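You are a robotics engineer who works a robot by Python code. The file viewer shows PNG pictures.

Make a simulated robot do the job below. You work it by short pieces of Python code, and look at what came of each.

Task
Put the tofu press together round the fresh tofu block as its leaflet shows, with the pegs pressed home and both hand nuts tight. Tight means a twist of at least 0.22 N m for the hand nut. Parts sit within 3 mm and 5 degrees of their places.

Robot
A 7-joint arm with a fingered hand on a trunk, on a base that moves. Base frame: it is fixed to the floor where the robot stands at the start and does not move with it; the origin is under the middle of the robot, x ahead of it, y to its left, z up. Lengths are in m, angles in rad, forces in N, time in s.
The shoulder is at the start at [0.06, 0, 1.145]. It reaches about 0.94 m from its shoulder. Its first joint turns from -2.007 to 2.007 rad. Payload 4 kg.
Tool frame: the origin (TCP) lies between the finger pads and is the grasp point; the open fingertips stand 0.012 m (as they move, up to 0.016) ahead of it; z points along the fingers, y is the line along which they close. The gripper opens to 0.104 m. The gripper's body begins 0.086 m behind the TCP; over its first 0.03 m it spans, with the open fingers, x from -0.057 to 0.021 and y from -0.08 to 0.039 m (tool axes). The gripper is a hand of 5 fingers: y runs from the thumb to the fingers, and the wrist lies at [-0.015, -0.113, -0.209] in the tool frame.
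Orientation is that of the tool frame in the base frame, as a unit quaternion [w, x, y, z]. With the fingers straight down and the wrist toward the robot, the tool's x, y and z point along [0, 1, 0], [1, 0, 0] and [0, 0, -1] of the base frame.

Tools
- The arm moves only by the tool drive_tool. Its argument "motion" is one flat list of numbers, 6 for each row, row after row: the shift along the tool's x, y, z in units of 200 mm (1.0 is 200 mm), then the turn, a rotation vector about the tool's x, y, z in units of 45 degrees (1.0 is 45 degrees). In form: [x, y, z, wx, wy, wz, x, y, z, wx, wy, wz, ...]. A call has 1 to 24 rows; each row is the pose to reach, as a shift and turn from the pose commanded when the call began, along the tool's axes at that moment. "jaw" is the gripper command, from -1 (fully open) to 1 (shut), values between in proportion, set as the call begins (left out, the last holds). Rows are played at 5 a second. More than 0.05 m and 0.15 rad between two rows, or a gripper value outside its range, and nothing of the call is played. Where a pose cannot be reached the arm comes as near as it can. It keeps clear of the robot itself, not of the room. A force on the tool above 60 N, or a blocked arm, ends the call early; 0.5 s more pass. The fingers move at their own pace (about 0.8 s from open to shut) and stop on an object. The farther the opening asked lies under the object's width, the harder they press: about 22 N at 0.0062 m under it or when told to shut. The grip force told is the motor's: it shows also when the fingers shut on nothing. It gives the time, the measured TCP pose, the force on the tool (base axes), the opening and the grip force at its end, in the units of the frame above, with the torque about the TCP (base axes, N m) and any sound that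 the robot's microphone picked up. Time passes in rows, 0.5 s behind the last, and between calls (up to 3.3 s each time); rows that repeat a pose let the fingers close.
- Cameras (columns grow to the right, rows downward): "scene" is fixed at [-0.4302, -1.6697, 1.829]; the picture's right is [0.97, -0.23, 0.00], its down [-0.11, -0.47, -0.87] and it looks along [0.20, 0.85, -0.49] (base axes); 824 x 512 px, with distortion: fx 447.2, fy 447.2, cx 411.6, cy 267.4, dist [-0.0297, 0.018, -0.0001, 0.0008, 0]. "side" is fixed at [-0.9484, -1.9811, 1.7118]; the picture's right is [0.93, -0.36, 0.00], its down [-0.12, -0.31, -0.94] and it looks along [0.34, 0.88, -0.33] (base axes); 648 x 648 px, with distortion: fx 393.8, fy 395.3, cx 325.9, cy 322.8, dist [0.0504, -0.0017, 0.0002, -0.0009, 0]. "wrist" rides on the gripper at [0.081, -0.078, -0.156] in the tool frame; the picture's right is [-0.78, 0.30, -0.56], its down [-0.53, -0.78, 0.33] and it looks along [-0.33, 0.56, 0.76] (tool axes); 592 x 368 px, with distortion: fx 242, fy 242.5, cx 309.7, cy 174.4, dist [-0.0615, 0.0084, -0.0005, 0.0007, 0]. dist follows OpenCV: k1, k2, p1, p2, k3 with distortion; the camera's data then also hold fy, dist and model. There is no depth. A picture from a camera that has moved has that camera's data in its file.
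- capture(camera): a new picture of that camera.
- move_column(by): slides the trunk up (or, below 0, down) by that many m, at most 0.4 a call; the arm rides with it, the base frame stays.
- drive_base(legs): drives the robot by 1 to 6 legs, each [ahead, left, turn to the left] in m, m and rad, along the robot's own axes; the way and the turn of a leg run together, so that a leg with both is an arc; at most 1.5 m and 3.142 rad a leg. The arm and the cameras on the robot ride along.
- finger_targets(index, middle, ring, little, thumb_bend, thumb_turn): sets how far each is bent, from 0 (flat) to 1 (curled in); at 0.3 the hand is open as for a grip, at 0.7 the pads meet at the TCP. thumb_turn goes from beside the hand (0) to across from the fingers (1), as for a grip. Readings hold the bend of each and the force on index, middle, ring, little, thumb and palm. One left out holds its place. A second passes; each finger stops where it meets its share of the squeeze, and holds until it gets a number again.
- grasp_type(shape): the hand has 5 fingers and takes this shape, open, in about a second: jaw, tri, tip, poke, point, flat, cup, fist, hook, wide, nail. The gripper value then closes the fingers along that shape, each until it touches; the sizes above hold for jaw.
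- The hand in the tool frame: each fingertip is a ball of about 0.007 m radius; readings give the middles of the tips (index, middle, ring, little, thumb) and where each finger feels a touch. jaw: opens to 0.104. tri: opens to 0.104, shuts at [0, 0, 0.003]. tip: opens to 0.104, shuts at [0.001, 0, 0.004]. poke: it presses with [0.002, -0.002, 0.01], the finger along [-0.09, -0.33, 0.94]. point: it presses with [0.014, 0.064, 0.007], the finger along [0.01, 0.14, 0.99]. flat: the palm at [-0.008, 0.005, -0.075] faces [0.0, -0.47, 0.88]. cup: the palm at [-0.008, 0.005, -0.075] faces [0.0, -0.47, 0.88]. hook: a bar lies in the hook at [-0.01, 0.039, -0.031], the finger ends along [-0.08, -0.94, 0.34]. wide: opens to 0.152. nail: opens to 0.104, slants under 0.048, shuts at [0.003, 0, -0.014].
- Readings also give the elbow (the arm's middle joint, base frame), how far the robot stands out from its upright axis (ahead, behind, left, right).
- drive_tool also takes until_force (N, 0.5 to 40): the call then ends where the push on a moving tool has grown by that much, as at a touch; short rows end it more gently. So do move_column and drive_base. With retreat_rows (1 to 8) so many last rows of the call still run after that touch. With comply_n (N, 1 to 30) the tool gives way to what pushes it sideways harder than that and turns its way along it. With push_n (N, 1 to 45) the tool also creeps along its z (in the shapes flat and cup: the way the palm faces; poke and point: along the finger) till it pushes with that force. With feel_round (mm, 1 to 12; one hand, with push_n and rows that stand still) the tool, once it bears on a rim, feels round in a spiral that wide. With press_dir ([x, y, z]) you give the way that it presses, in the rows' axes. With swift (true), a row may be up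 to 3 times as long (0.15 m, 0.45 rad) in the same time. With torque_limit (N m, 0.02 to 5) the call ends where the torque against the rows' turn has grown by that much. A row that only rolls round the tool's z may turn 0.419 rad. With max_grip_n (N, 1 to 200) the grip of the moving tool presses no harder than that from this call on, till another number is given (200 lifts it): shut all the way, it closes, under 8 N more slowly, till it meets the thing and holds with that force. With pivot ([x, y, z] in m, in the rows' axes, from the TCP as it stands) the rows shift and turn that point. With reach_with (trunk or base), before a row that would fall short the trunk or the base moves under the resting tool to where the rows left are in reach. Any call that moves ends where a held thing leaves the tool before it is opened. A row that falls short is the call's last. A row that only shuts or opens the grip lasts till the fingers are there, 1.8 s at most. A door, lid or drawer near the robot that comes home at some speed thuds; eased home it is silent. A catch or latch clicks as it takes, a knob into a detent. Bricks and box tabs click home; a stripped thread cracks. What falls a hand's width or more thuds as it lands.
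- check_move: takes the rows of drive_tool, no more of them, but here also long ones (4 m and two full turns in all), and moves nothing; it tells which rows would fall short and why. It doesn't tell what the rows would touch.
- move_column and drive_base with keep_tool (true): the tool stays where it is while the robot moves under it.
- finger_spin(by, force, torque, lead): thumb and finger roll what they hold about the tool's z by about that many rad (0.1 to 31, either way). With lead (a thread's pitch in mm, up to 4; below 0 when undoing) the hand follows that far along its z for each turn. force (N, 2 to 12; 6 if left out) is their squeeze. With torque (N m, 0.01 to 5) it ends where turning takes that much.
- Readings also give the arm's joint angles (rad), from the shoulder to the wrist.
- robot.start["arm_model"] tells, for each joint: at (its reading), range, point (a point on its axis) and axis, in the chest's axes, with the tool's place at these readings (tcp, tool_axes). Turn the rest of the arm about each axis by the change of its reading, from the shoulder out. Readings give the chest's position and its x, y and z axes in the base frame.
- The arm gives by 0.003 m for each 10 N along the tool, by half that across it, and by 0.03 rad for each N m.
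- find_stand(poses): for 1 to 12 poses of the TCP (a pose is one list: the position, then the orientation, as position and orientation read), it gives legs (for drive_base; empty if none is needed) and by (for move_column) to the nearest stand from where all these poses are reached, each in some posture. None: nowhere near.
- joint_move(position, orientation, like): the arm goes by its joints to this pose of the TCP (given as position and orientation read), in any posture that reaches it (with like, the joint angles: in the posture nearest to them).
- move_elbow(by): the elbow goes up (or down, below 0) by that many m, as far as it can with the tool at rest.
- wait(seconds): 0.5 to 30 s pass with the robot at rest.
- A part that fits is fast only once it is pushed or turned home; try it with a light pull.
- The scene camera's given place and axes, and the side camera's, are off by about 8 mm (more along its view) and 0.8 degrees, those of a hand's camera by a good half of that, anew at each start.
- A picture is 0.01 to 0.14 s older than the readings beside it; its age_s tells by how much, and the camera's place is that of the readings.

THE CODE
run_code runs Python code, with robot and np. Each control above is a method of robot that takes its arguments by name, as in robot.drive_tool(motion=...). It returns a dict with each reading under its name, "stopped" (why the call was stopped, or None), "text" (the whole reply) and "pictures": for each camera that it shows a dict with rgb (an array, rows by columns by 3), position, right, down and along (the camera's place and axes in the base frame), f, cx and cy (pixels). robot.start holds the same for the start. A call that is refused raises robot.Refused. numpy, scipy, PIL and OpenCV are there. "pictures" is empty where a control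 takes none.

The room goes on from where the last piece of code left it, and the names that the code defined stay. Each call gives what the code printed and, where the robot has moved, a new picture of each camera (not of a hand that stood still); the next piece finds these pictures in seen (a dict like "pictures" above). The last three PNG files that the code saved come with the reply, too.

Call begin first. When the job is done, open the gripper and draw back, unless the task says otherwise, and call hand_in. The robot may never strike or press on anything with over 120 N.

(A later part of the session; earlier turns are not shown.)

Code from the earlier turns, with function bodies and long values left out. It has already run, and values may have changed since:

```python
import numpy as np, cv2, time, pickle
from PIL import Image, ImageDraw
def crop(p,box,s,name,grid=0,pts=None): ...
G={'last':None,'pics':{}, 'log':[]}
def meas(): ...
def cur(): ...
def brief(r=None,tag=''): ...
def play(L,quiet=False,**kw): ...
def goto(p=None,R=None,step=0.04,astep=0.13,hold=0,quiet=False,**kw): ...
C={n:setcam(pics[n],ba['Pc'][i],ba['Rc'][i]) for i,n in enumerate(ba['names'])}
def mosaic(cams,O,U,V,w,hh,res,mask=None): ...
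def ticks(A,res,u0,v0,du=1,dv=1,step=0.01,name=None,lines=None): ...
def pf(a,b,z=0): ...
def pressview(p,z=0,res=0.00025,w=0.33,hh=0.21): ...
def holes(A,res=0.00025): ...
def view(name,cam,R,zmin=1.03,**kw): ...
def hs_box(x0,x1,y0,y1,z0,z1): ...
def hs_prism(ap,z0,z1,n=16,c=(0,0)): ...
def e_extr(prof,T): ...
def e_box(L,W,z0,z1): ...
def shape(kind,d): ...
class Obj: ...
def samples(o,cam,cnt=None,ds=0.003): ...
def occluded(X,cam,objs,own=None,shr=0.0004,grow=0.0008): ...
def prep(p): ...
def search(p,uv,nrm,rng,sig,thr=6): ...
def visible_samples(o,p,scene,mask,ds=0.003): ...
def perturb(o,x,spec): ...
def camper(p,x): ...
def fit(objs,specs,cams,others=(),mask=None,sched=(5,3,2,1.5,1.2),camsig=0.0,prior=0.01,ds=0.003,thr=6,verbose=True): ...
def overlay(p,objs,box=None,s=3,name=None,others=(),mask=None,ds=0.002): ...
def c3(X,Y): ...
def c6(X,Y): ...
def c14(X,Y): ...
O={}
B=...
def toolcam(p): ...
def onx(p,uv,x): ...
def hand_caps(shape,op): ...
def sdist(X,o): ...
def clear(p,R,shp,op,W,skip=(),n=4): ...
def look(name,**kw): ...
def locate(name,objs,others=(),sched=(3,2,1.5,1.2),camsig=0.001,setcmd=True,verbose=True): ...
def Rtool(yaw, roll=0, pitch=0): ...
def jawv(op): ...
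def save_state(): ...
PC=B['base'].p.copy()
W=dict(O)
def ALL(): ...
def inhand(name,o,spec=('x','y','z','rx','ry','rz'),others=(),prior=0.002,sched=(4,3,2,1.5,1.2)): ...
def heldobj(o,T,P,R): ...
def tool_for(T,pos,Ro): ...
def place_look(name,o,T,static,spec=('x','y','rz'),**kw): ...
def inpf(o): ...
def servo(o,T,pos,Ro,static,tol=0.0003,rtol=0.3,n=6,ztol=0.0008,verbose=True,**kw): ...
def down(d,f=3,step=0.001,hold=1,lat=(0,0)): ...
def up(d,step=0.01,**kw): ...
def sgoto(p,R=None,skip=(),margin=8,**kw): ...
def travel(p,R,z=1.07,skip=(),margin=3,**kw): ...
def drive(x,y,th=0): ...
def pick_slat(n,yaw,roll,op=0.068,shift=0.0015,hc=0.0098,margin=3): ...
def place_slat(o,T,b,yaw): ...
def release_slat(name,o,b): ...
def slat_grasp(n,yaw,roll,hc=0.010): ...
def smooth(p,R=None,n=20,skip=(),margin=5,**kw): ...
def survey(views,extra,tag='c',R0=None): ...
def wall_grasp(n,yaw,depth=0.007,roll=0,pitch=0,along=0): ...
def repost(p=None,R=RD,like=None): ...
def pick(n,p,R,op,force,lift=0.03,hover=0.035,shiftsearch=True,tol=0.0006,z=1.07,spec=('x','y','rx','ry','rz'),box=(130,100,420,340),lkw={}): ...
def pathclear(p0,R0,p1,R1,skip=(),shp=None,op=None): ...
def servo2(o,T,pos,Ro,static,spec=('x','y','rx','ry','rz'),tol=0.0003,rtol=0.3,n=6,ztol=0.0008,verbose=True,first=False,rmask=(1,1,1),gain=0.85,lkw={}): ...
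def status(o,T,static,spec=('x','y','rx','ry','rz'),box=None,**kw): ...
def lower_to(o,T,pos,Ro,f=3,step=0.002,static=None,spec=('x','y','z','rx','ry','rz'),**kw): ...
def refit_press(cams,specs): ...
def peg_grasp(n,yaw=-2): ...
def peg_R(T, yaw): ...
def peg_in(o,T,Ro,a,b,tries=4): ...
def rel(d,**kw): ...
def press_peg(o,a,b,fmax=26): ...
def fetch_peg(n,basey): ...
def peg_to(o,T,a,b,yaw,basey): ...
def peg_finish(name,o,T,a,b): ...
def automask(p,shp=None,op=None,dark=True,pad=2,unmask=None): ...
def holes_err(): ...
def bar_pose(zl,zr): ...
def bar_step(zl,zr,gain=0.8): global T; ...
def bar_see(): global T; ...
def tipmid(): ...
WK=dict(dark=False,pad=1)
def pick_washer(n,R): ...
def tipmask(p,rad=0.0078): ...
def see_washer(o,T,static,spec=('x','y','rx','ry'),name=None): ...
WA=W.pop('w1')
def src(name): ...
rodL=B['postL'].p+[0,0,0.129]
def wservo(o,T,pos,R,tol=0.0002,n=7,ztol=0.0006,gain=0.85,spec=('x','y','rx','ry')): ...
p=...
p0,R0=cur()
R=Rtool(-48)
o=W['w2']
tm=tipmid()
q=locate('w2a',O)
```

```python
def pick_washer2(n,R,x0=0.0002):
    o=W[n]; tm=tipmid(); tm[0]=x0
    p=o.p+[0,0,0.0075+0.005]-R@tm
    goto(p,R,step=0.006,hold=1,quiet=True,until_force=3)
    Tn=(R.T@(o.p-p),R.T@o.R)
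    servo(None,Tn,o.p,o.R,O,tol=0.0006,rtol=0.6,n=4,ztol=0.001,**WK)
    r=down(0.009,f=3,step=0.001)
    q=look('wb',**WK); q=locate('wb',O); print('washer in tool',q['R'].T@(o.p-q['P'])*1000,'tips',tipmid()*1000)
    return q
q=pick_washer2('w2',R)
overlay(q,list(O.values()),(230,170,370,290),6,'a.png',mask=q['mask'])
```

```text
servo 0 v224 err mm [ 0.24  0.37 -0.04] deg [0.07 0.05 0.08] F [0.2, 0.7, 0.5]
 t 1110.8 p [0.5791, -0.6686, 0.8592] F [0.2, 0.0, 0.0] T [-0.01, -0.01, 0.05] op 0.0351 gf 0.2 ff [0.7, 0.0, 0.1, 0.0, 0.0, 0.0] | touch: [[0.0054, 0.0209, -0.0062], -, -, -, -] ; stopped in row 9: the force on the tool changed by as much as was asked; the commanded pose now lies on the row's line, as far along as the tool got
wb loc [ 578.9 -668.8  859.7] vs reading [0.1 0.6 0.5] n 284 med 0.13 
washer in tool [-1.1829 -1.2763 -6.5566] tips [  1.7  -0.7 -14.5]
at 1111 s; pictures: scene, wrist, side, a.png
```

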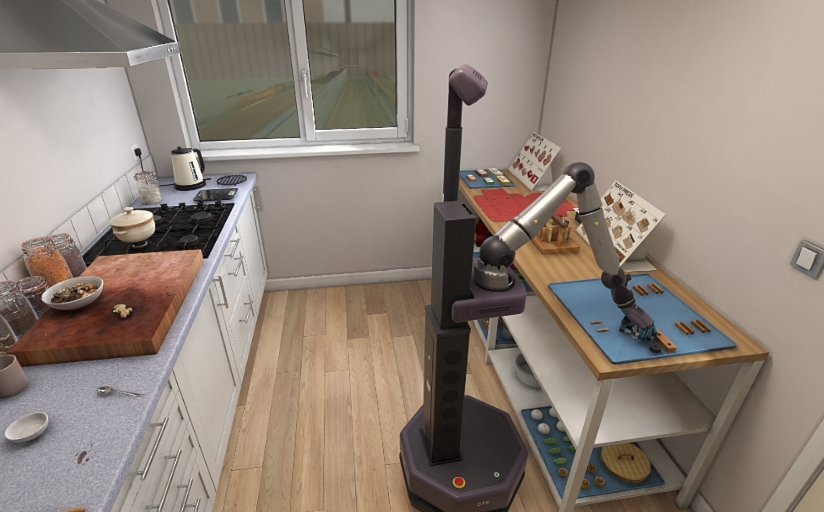

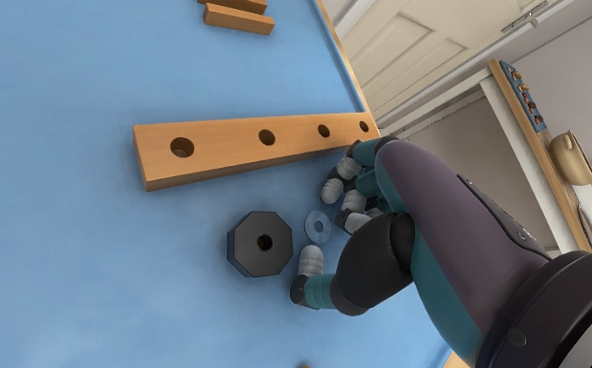

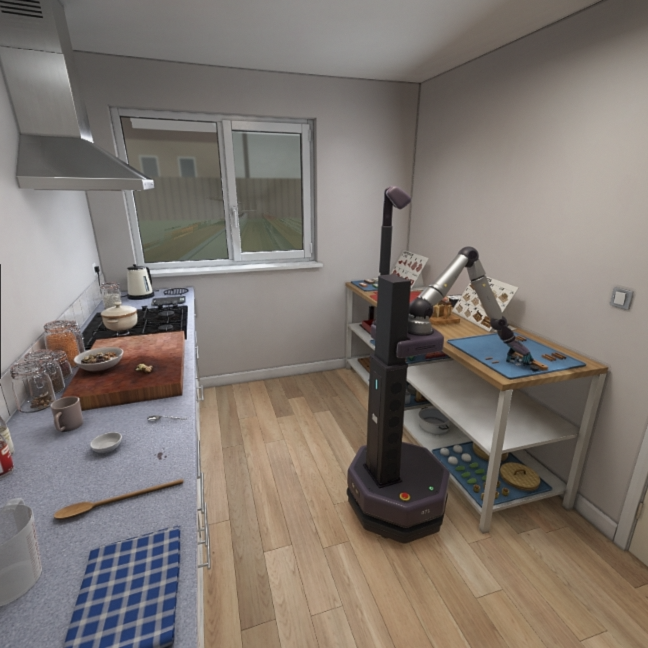

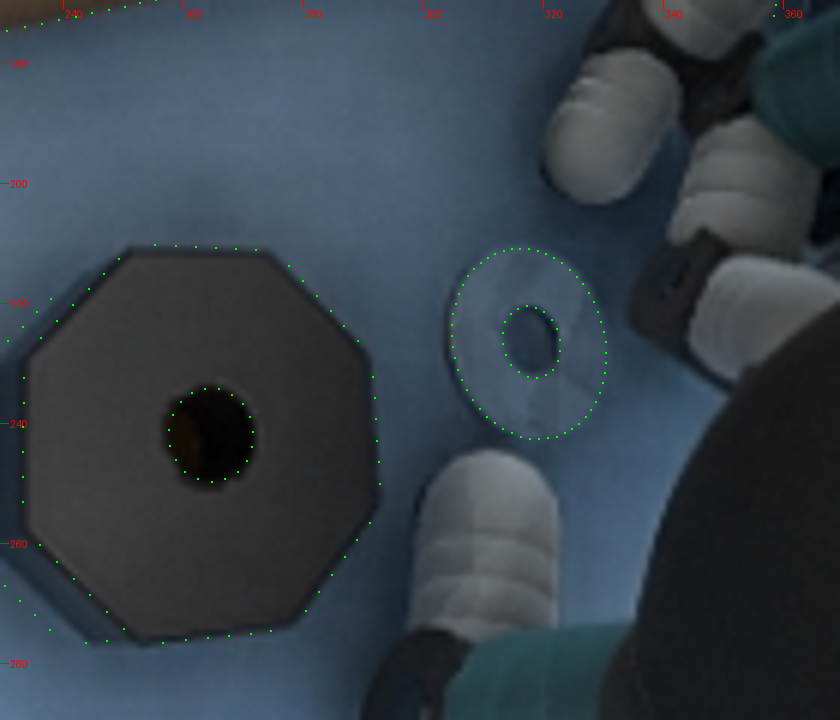

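```python
o=W['w2']
p0,R0=cur(); tp=o.p-R@np.array([0.0008,-0.001,-0.0050])
r=play([(p0+[0,0,0.0015],R),(tp,R),(tp,R),(tp,R)],quiet=True)
q=look('wb',**WK); q=locate('wb',O); print('washer in tool',q['R'].T@(o.p-q['P'])*1000)
r=down(0.005,f=3,step=0.001)
q=look('wb',**WK); q=locate('wb',O); wt=q['R'].T@(o.p-q['P']); print('washer in tool',wt*1000)
if abs(wt[0]-0.001)<0.0014:
    p0,R0=cur()
    r=play([(p0,R0)]*7,jaw=1,max_grip_n=5,push_n=3); print(r['fingertips'])
    q=look('wc',**WK)
    p0,R0=cur(); r=play([(p0+[0,0,0.008*k],R0) for k in(1,2,3,4,4)]); print(r['fingertips'])
    q=look('wd',**WK)
    Image.fromarray(np.hstack([np.array(crop(C[k],(270,170,370,290),5,None,grid=20)) for k in('wb','wc','wd')])).save('a.png')
```

```text
wb loc [ 576.4 -669.7  860.5] vs reading [-0.   0.4  0.3] n 282 med 0.11 true-cmd [-0.8  0.3 -0.8] [ 1.9 -1.7  1.8]
washer in tool [ 1.2079 -0.2582 -5.7881]
 t 1113.5 p [0.5768, -0.669, 0.8598] F [0.3, -0.9, -0.3] T [0.01, -0.04, -0.01] op 0.035 gf 0.1 ff [0.7, 0.0, 0.0, 0.1, 0.1, 0.0] | touch: [[0.0046, 0.0211, -0.0055], -, -, -, -] ; stopped in row 5: the force on the tool changed by as much as was asked; the commanded pose now lies on the row's line, as far along as the tool got
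wb loc [ 577.  -669.7  859.7] vs reading [ 0.5 -0.   1. ] n 281 med 0.11 
washer in tool [ 0.8069 -0.7101 -6.5673]
 t 1115.9 p [0.5768, -0.6695, 0.8601] F [0.0, 1.2, 2.1] T [0.01, -0.03, 0.01] op 0.016 gf 5.2 ff [7.8, 0.1, 0.0, 0.1, 6.8, 0.0] | mean force: [-0.39, 0.19, 3.28] ; touch: [[0.0, 0.0104, -0.0073], -, -, -, [-0.0008, -0.0121, -0.0068]]
[[0.003, 0.0149, -0.0132], [-0.0085, -0.002, -0.0567], [-0.0248, -0.0056, -0.0642], [-0.0375, -0.0067, -0.0687], [0.0023, -0.0174, -0.0141]]
 t 1117.4 p [0.577, -0.669, 0.891] F [0.4, 0.3, -0.2] T [-0.02, 0.0, -0.02] op 0.0154 gf 4.7 ff [6.0, 0.1, 0.0, 0.0, 6.0, 0.1] | touch: [[-0.0004, 0.0094, -0.0068], -, -, -, [-0.0007, -0.0117, -0.0077]]
[[0.003, 0.0149, -0.0132], [-0.0085, -0.002, -0.0567], [-0.0255, -0.0049, -0.0643], [-0.0375, -0.0067, -0.0687], [0.0023, -0.0174, -0.0141]]
at 1117 s; pictures: scene, wrist, side, a.png
```

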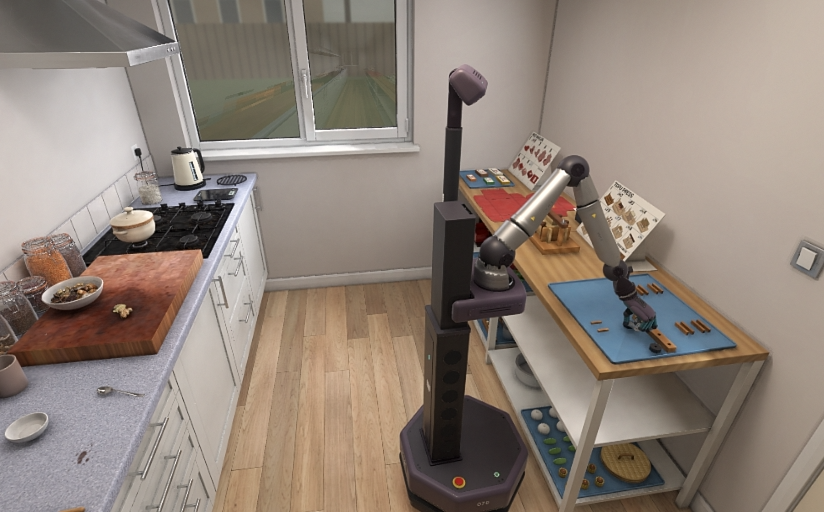

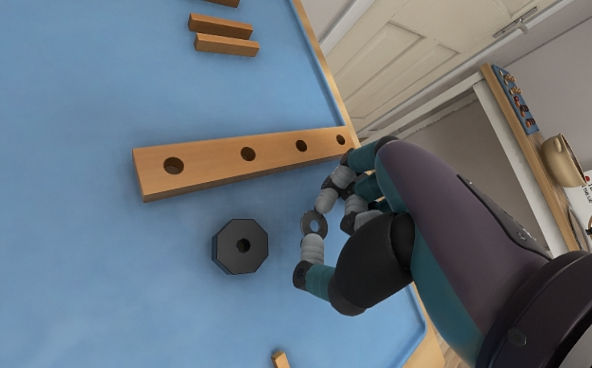

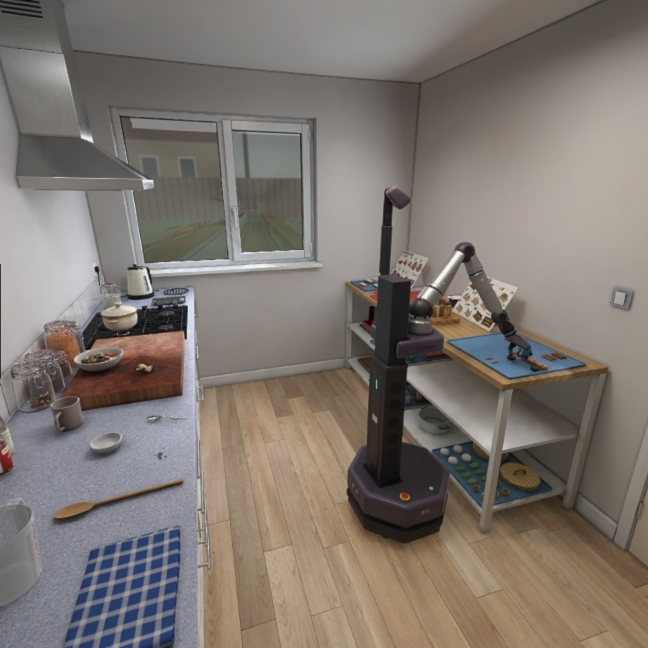

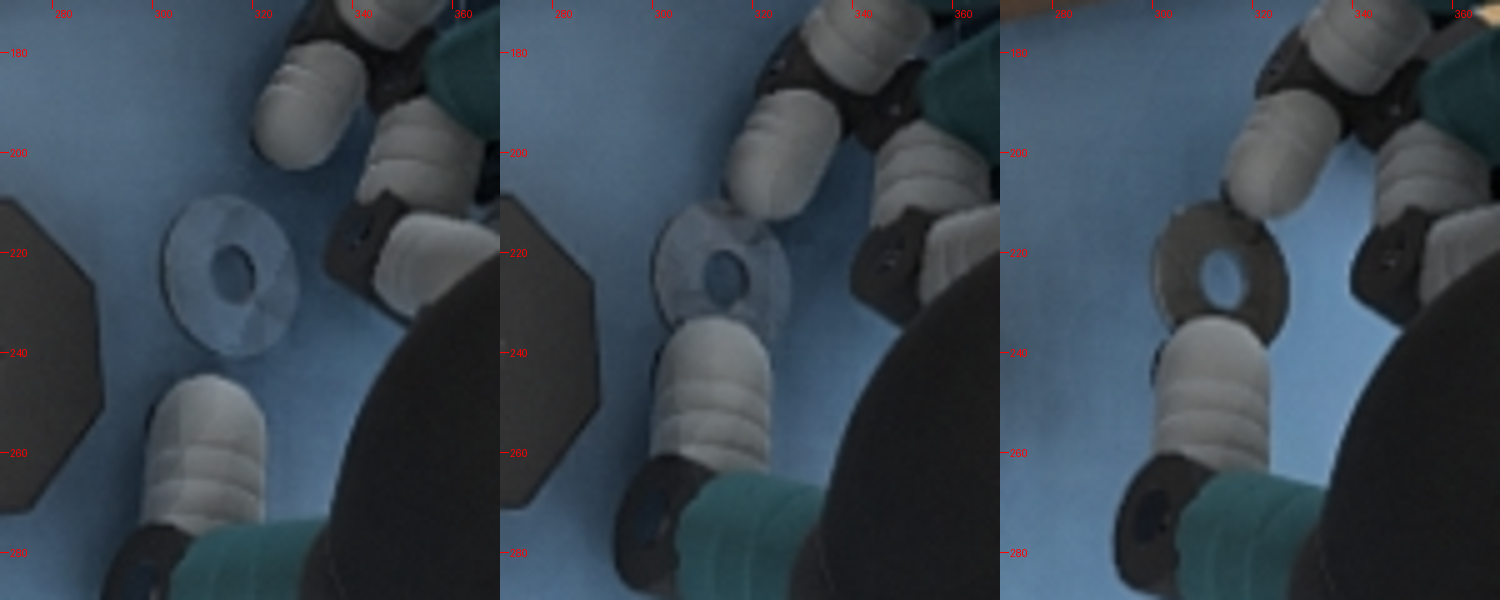

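```python
W.pop('w2',None); O.pop('w2',None)
T=(np.array([0.002,-0.0015,-0.0065]),R.T@np.eye(3))
T=see_washer(WA,T,O,name='a.png'); G['held']=(WA,T)
p0,R0=cur()
r=smooth([p0[0],p0[1],1.09],R0,n=16,margin=2)
r=smooth([0.55,-0.50,1.09],Rtool(-2),n=20); brief(r)
T=see_washer(WA,T,None,name='b.png')
```

```text
T [ 2.02 -1.97 -6.5 ] axis [-0.007  0.008 -1.   ] ff [6.0, 0.1, 0.0, 0.0, 6.0, 0.1]
 t 1125.4 p [0.5505, -0.4993, 1.0891] F [0.3, 0.3, -0.1] T [-0.04, 0.0, -0.05] op 0.0154 gf 5.5 ff [5.9, 0.1, 0.0, 0.1, 5.9, 0.0] | touch: [[-0.0005, 0.01, -0.0073], -, -, -, [-0.0008, -0.0121, -0.0065]]
  T [ 1.77 -2.22 -6.5 ] axis [ 0.011 -0.    -1.   ] ff [5.9, 0.1, 0.0, 0.1, 5.9, 0.0]
at 1125 s; pictures: scene, wrist, side, a.png, b.png
```

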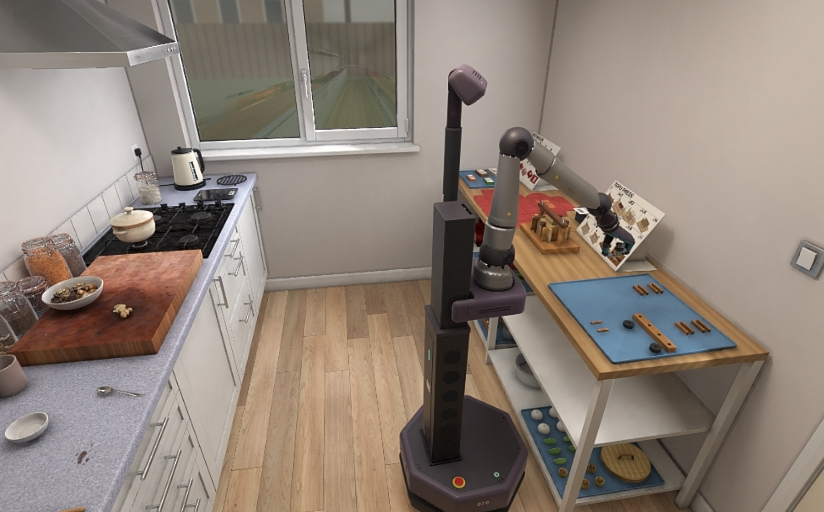

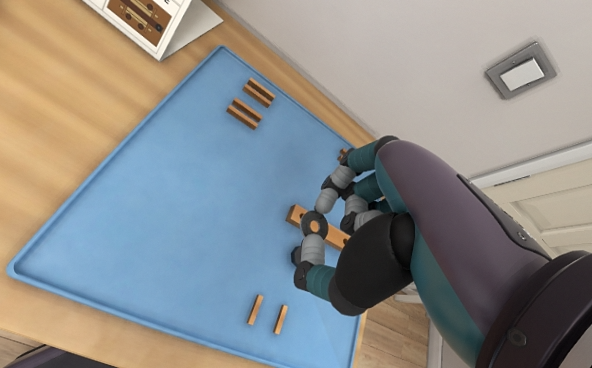

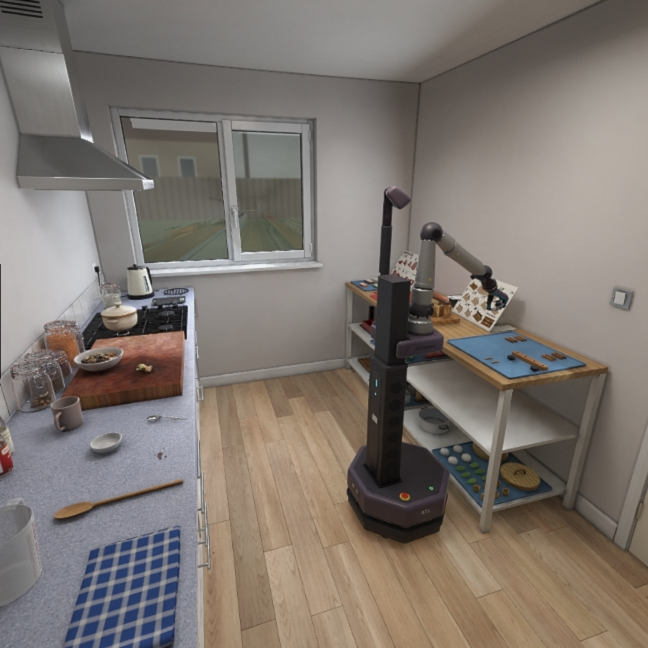

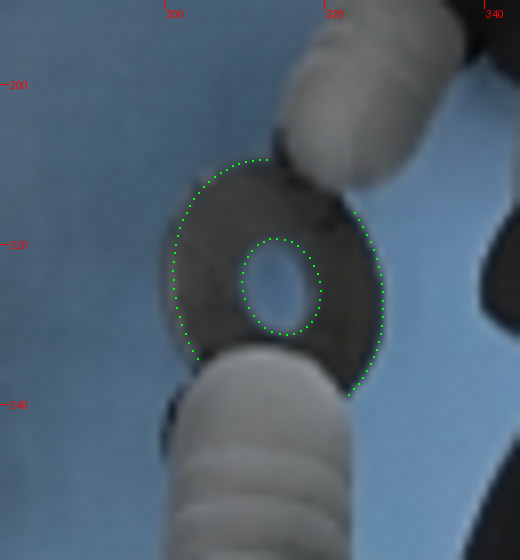

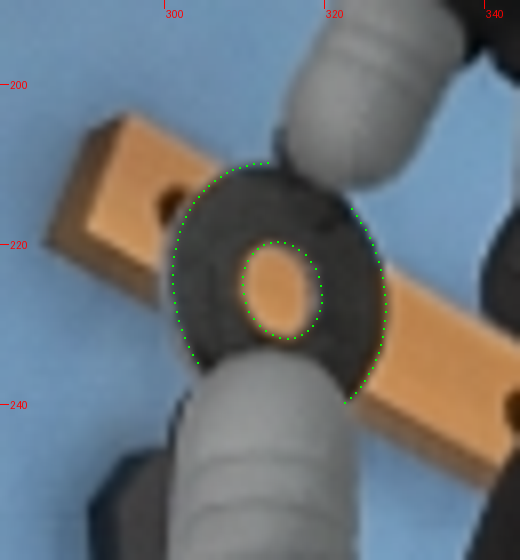

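```python
drive(0.062,-0.02); brief()
R=Rtool(-2)
tp=rodL+[0,0,0.022]-R@T[0]
r=smooth([tp[0],tp[1],1.085],R,n=20); 
r=smooth(tp,R,n=8); r=goto(hold=2); 
T=see_washer(WA,T,B,name='a.png')
print(inpf(G['heldnow']))
overlay(C[G['vn']],list(B.values())+[G['heldnow']],(160,100,420,340),4,'b.png',mask=C[G['vn']]['mask'])
```

```text
base [0.0567, -0.0225, 0.015] None
 t 1128.5 p [0.5456, -0.0362, 1.0892] F [-0.6, -0.1, -0.5] T [0.03, 0.0, -0.06] op 0.0154 gf 4.8 ff [5.9, 0.1, 0.0, 0.0, 5.9, 0.0] | touch: [[-0.0004, 0.0099, -0.0071], -, -, -, [-0.0008, -0.0116, -0.007]]
 t 1136.5 p [0.6519, 0.2006, 1.035] F [-0.2, -0.8, -1.0] T [0.02, 0.04, -0.01] op 0.0152 gf 5.3 ff [6.5, 0.0, 0.0, 0.1, 6.5, 0.0] | mean force: [0.08, 0.22, -0.22] ; touch: [[-0.0016, 0.0096, -0.0069], -, -, -, [-0.0009, -0.0118, -0.0075]]
  T [ 2.28 -1.72 -6.5 ] axis [ 0.017  0.007 -1.   ] ff [6.5, 0.0, 0.0, 0.1, 6.5, 0.0]
(array([  1.29, 115.03, 150.57]), array([-0.56,  1.03, 49.44]))
at 1137 s; pictures: scene, wrist, side, a.png, b.png
```

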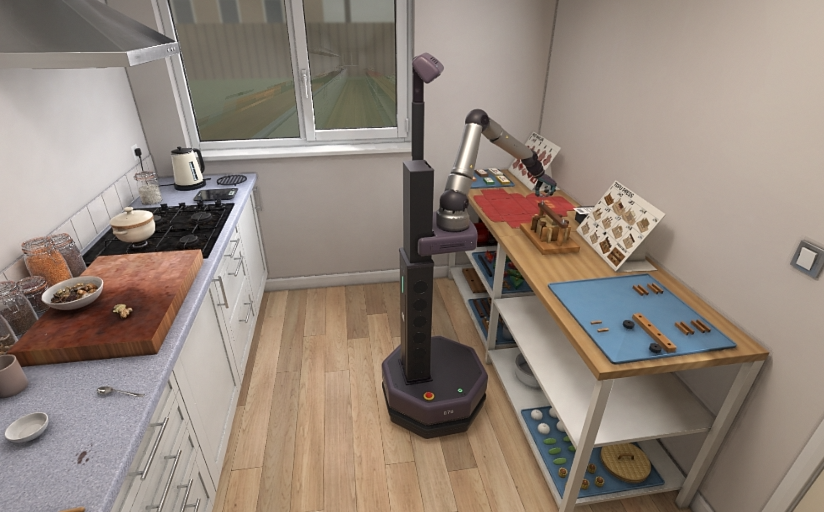

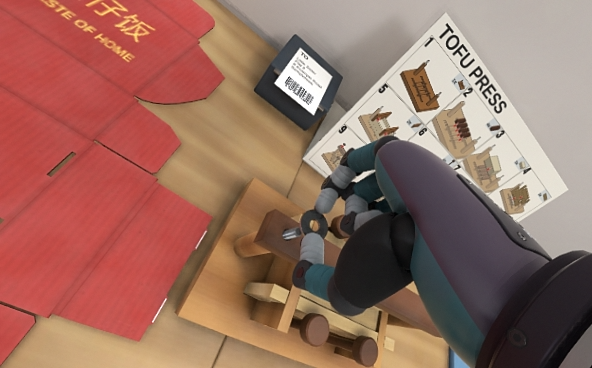

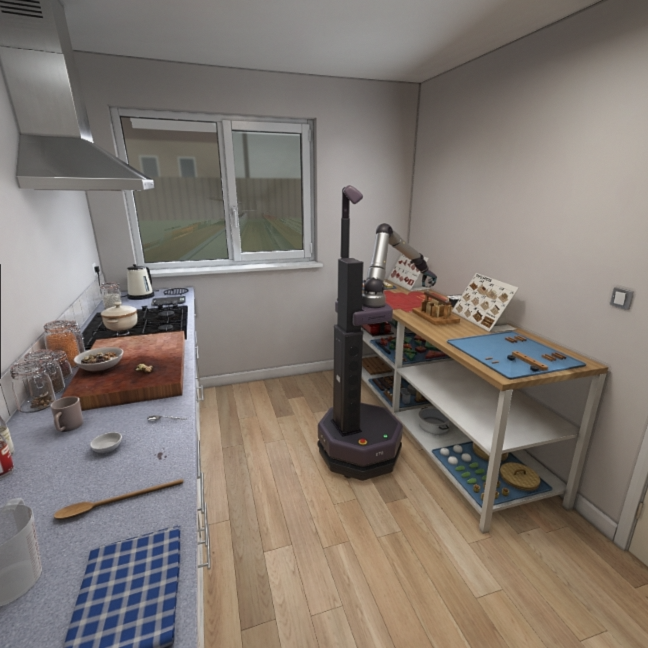

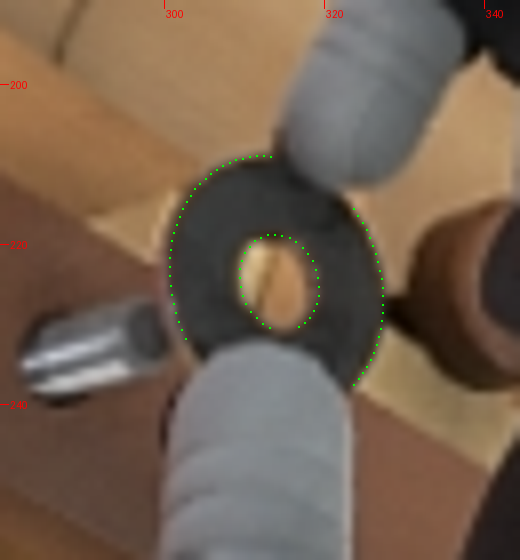

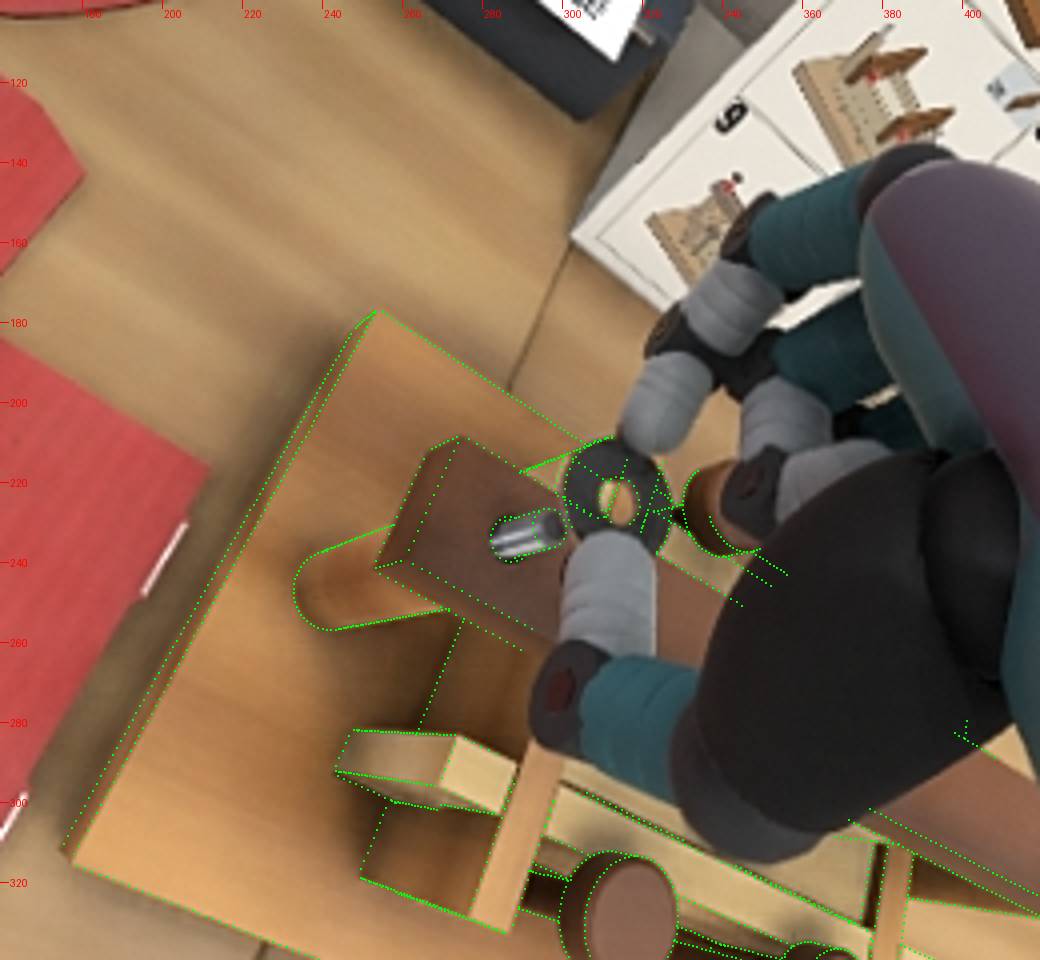

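```python
ok,T=wservo(WA,T,rodL+[0,0,0.003],R,tol=0.0005)
ok,T=wservo(WA,T,rodL+[0,0,0.001],R,tol=0.0003,spec=('x','y'))
print(ok)
if ok:
    r=down(0.006,f=2.2,step=0.0005,hold=2)
    T1=see_washer(WA,T,B); print(inpf(G['heldnow']))
p=C[G['vn']]
overlay(p,list(B.values())+[G['heldnow']],(275,195,350,260),10,'b.png',mask=p['mask'],ds=0.001)
crop(p,(275,195,350,260),10,'a.png',grid=10)
```

```text
T [ 2.17 -1.84 -6.5 ] axis [ 0.021  0.009 -1.   ] ff [6.5, 0.0, 0.0, 0.0, 6.5, 0.0]
   err [-0.44 -0.21 -0.15] F [-0.38, 0.52, -0.03]
  T [ 1.42 -2.05 -6.5 ] axis [ 0.021  0.009 -1.   ] ff [7.0, 0.0, 0.0, 0.0, 7.0, 0.0]
   err [-0.04 -0.44  0.34] F [0.26, 0.17, -0.17]
  T [ 1.36 -2.13 -6.5 ] axis [ 0.021  0.009 -1.   ] ff [6.9, 0.1, 0.0, 0.0, 6.9, 0.1]
   err [-0.25 -0.12  0.47] F [0.14, -0.07, -0.23]
True
 t 1142.3 p [0.6508, 0.2013, 1.0097] F [0.4, 0.5, 0.1] T [-0.04, 0.03, 0.01] op 0.0153 gf 5.2 ff [7.0, 0.1, 0.0, 0.0, 6.9, 0.1] | mean force: [0.05, -0.42, 0.36] ; touch: [[-0.002, 0.0098, -0.0069], -, -, -, [-0.0018, -0.0115, -0.0063]]
  T [ 1.29 -2.03 -6.5 ] axis [ 0.018  0.016 -1.   ] ff [7.0, 0.1, 0.0, 0.0, 6.9, 0.1]
(array([ -0.43, 114.59, 124.16]), array([ 0.44,  1.5 , 49.48]))
at 1142 s; pictures: scene, wrist, side, b.png, a.png
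```

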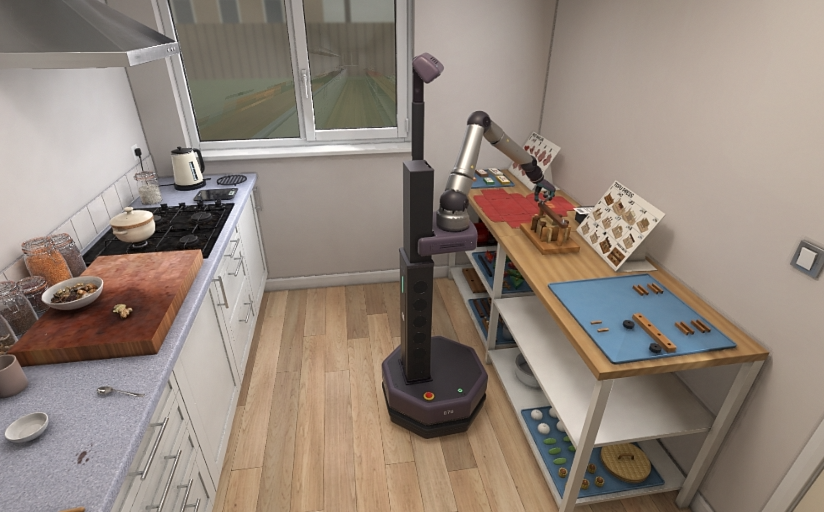

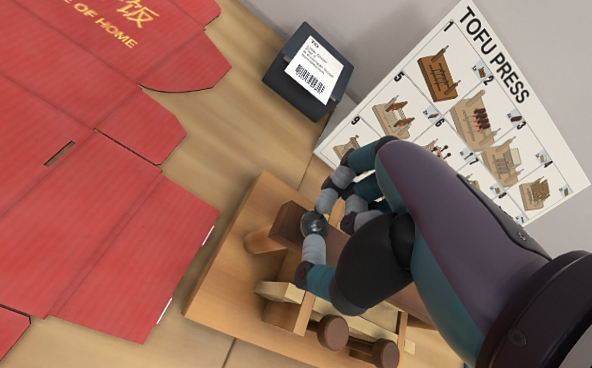

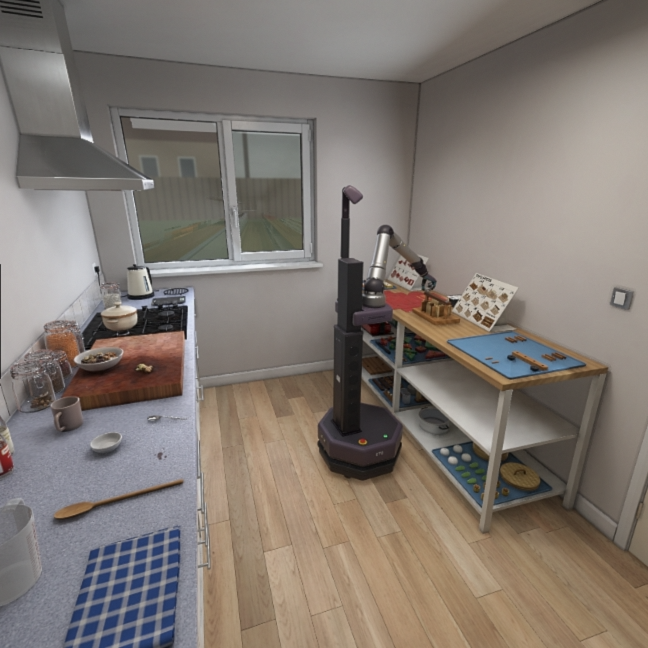

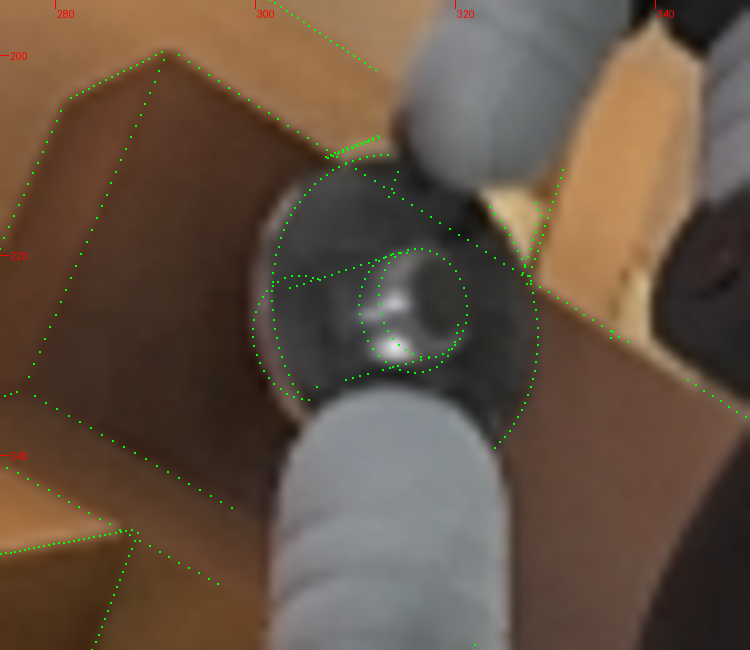

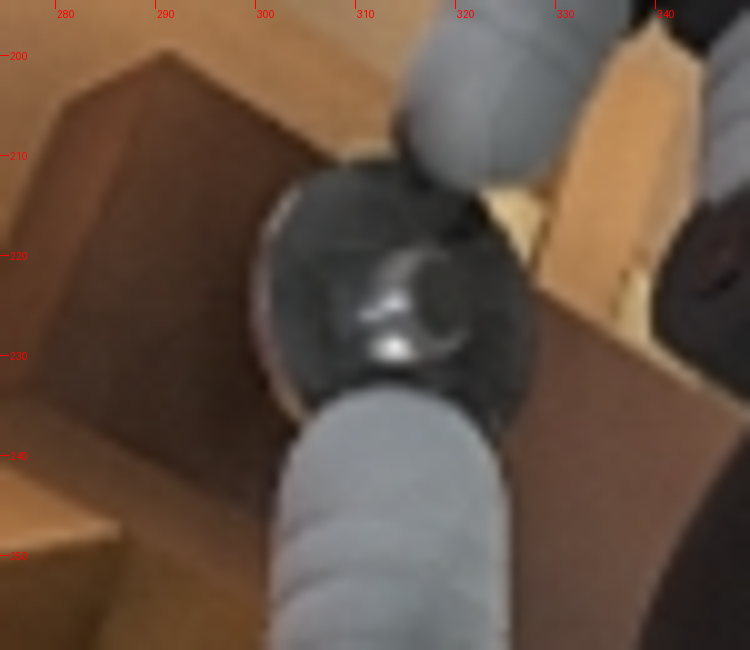

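```python
T=T1
r=down(0.0135,f=2.5,step=0.001,hold=2)
T1=see_washer(WA,T,B); print(inpf(G['heldnow']))
p=C[G['vn']]
crop(p,(275,195,350,260),10,'a.png',grid=10)
if G['heldnow'].p[2]-PC[2]<0.116:
    p0,R0=cur()
    r=play([(p0+[0,0,0.0005],R0)]*4,jaw=jawv(0.035)); G['held']=None
    r=goto(p0+[0,0,0.04],R0,step=0.008,hold=1,until_force=4)
    p=look('wl1',**WK); p=locate('wl1',B)
    B['w2']=Obj('washer',WA.d,B['postL'].p+[0,0,0.1124])
    overlay(p,list(B.values()),(230,190,345,280),8,'b.png',mask=p['mask'],ds=0.002)
    save_state()
```

```text
t 1145.8 p [0.649, 0.2021, 0.9984] F [-0.3, -0.4, 0.6] T [0.0, -0.01, -0.01] op 0.0152 gf 5.0 ff [8.3, 0.1, 0.0, 0.0, 7.2, 0.1] | touch: [[-0.0007, 0.0095, -0.007], -, -, -, [-0.0032, -0.0129, -0.0062]] ; stopped in row 15: the force on the tool changed by as much as was asked; the commanded pose now lies on the row's line, as far along as the tool got
  T [ 1.59 -2.79 -6.5 ] axis [ 0.02   0.013 -1.   ] ff [8.3, 0.1, 0.0, 0.0, 7.2, 0.1]
(array([ -1.24, 115.01, 113.07]), array([ 0.28,  1.41, 49.46]))
 t 1147.6 p [0.6489, 0.2022, 0.9983] F [0.2, 0.1, -0.3] T [0.03, 0.02, -0.01] op 0.0352 gf 0.0 ff [0.1, 0.1, 0.1, 0.0, 0.0, 0.0] | mean force: [0.07, 0.03, 0.04]
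 t 1149.8 p [0.6513, 0.2015, 1.0381] F [0.1, 0.4, 0.2] T [0.01, 0.0, 0.0] op 0.0352 gf 0.1 ff [0.0, 0.0, 0.1, 0.0, 0.0, 0.1] | 
wl1 loc [ 650.8  201.3 1037.2] vs reading [ 0.3  0.8 -0.3] n 989 med 0.19 true-cmd [ 0.5  0.6 -0.8] [-1.   0.5  0.1]
at 1150 s; pictures: scene, wrist, side, a.png, b.png
```

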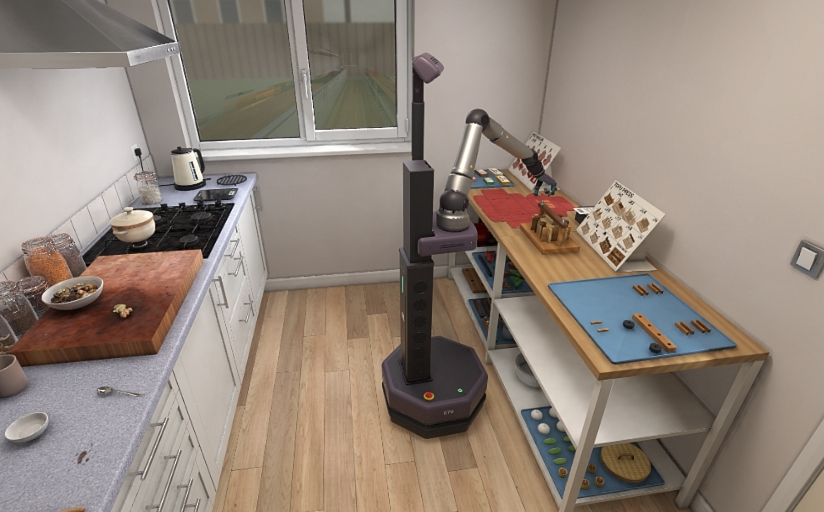

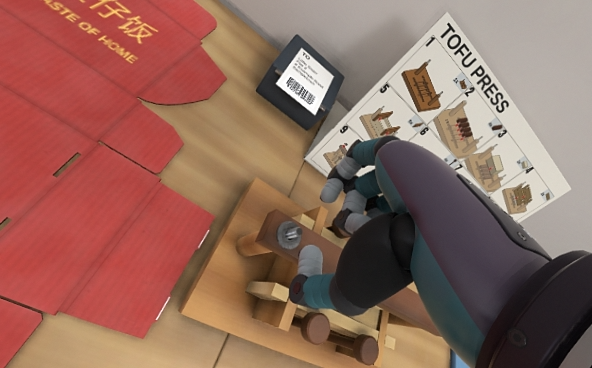

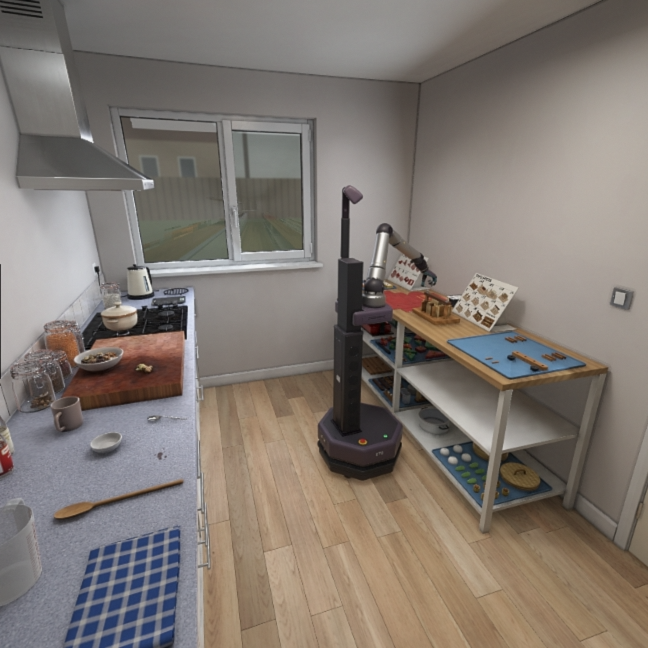

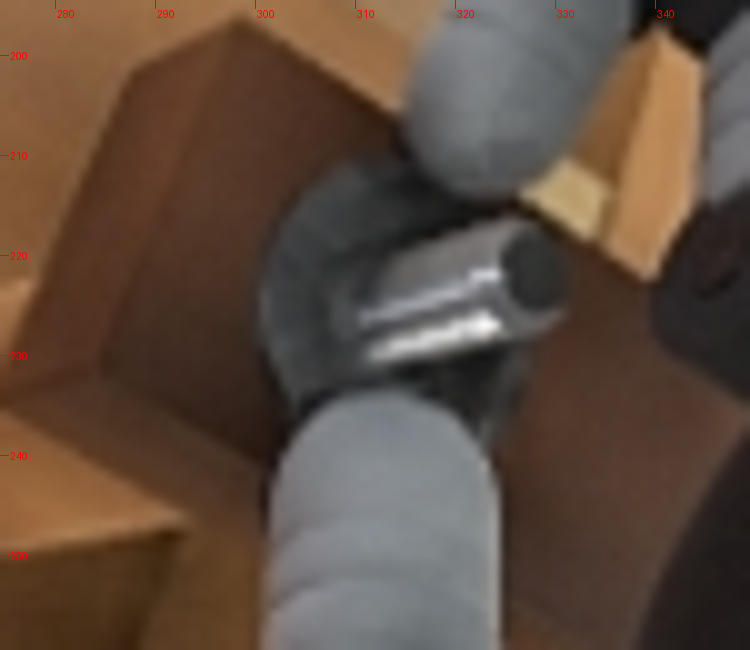

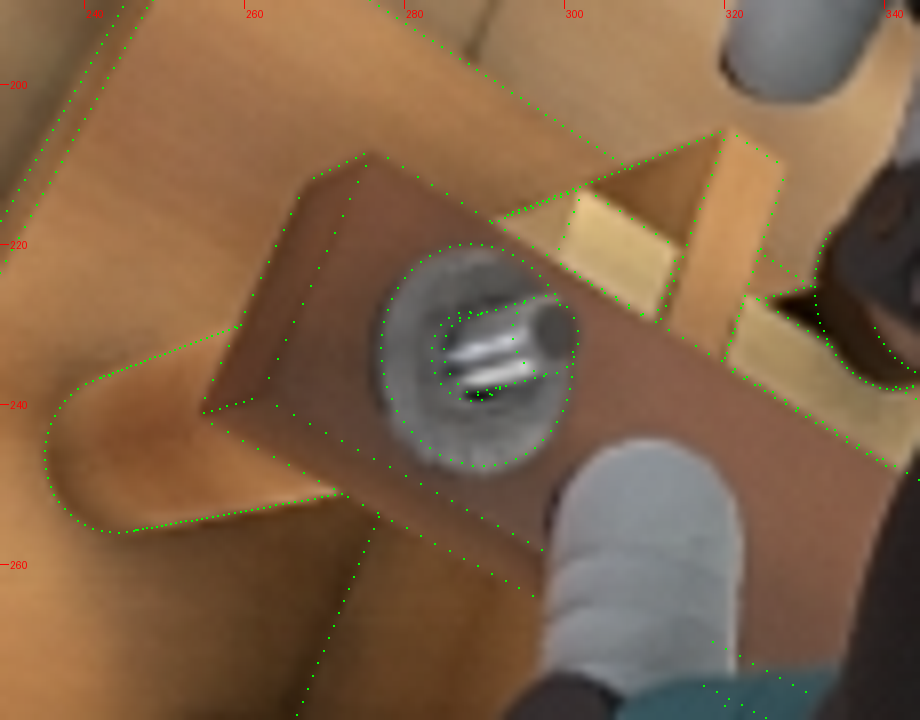

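```python
ims=[G['pics'][k]['rgb'] for k in ['L0','L1','L2','L3']]
Image.fromarray(np.vstack([np.hstack(ims[:2]),np.hstack(ims[2:])])).save('a.png')
ims=[G['pics'][k]['rgb'] for k in ['M9','M10','M11','M12','M13','M14']]
Image.fromarray(np.vstack([np.hstack(ims[:2]),np.hstack(ims[2:4]),np.hstack(ims[4:])])).save('b.png')
```

```text
at 1150 s; pictures: a.png, b.png
```

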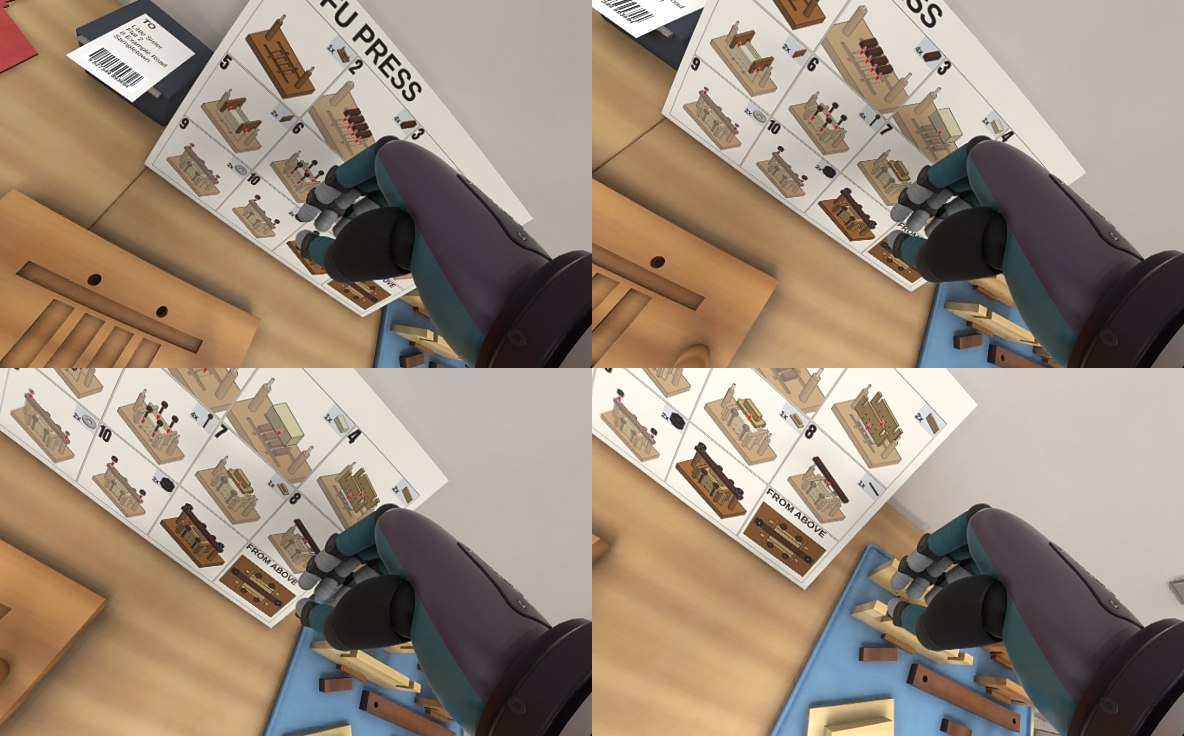

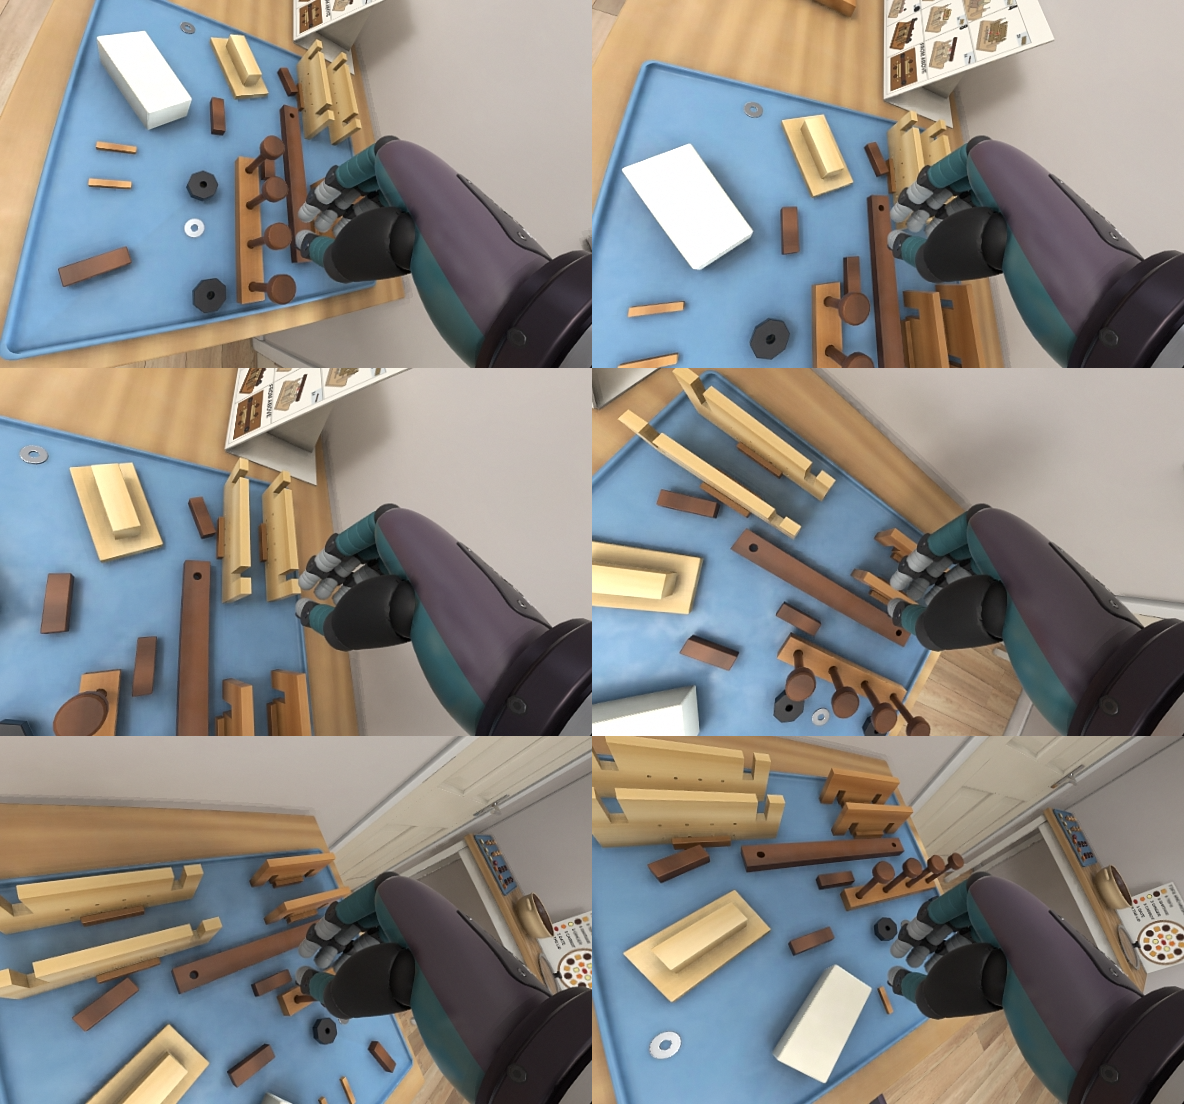

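```python
def rotcrop(im,c,ang,w,h,s):
    M=cv2.getRotationMatrix2D(c,ang,s); M[0,2]+=w*s/2-c[0]; M[1,2]+=h*s/2-c[1]
    return cv2.warpAffine(im,M,(w*s,h*s),flags=cv2.INTER_CUBIC)
Image.fromarray(np.vstack([rotcrop(G['pics']['L3']['rgb'],(110,110),38,250,110,5),rotcrop(G['pics']['L2']['rgb'],(150,135),38,250,110,5)])).save('a.png')
```

```text
at 1150 s; pictures: a.png
```

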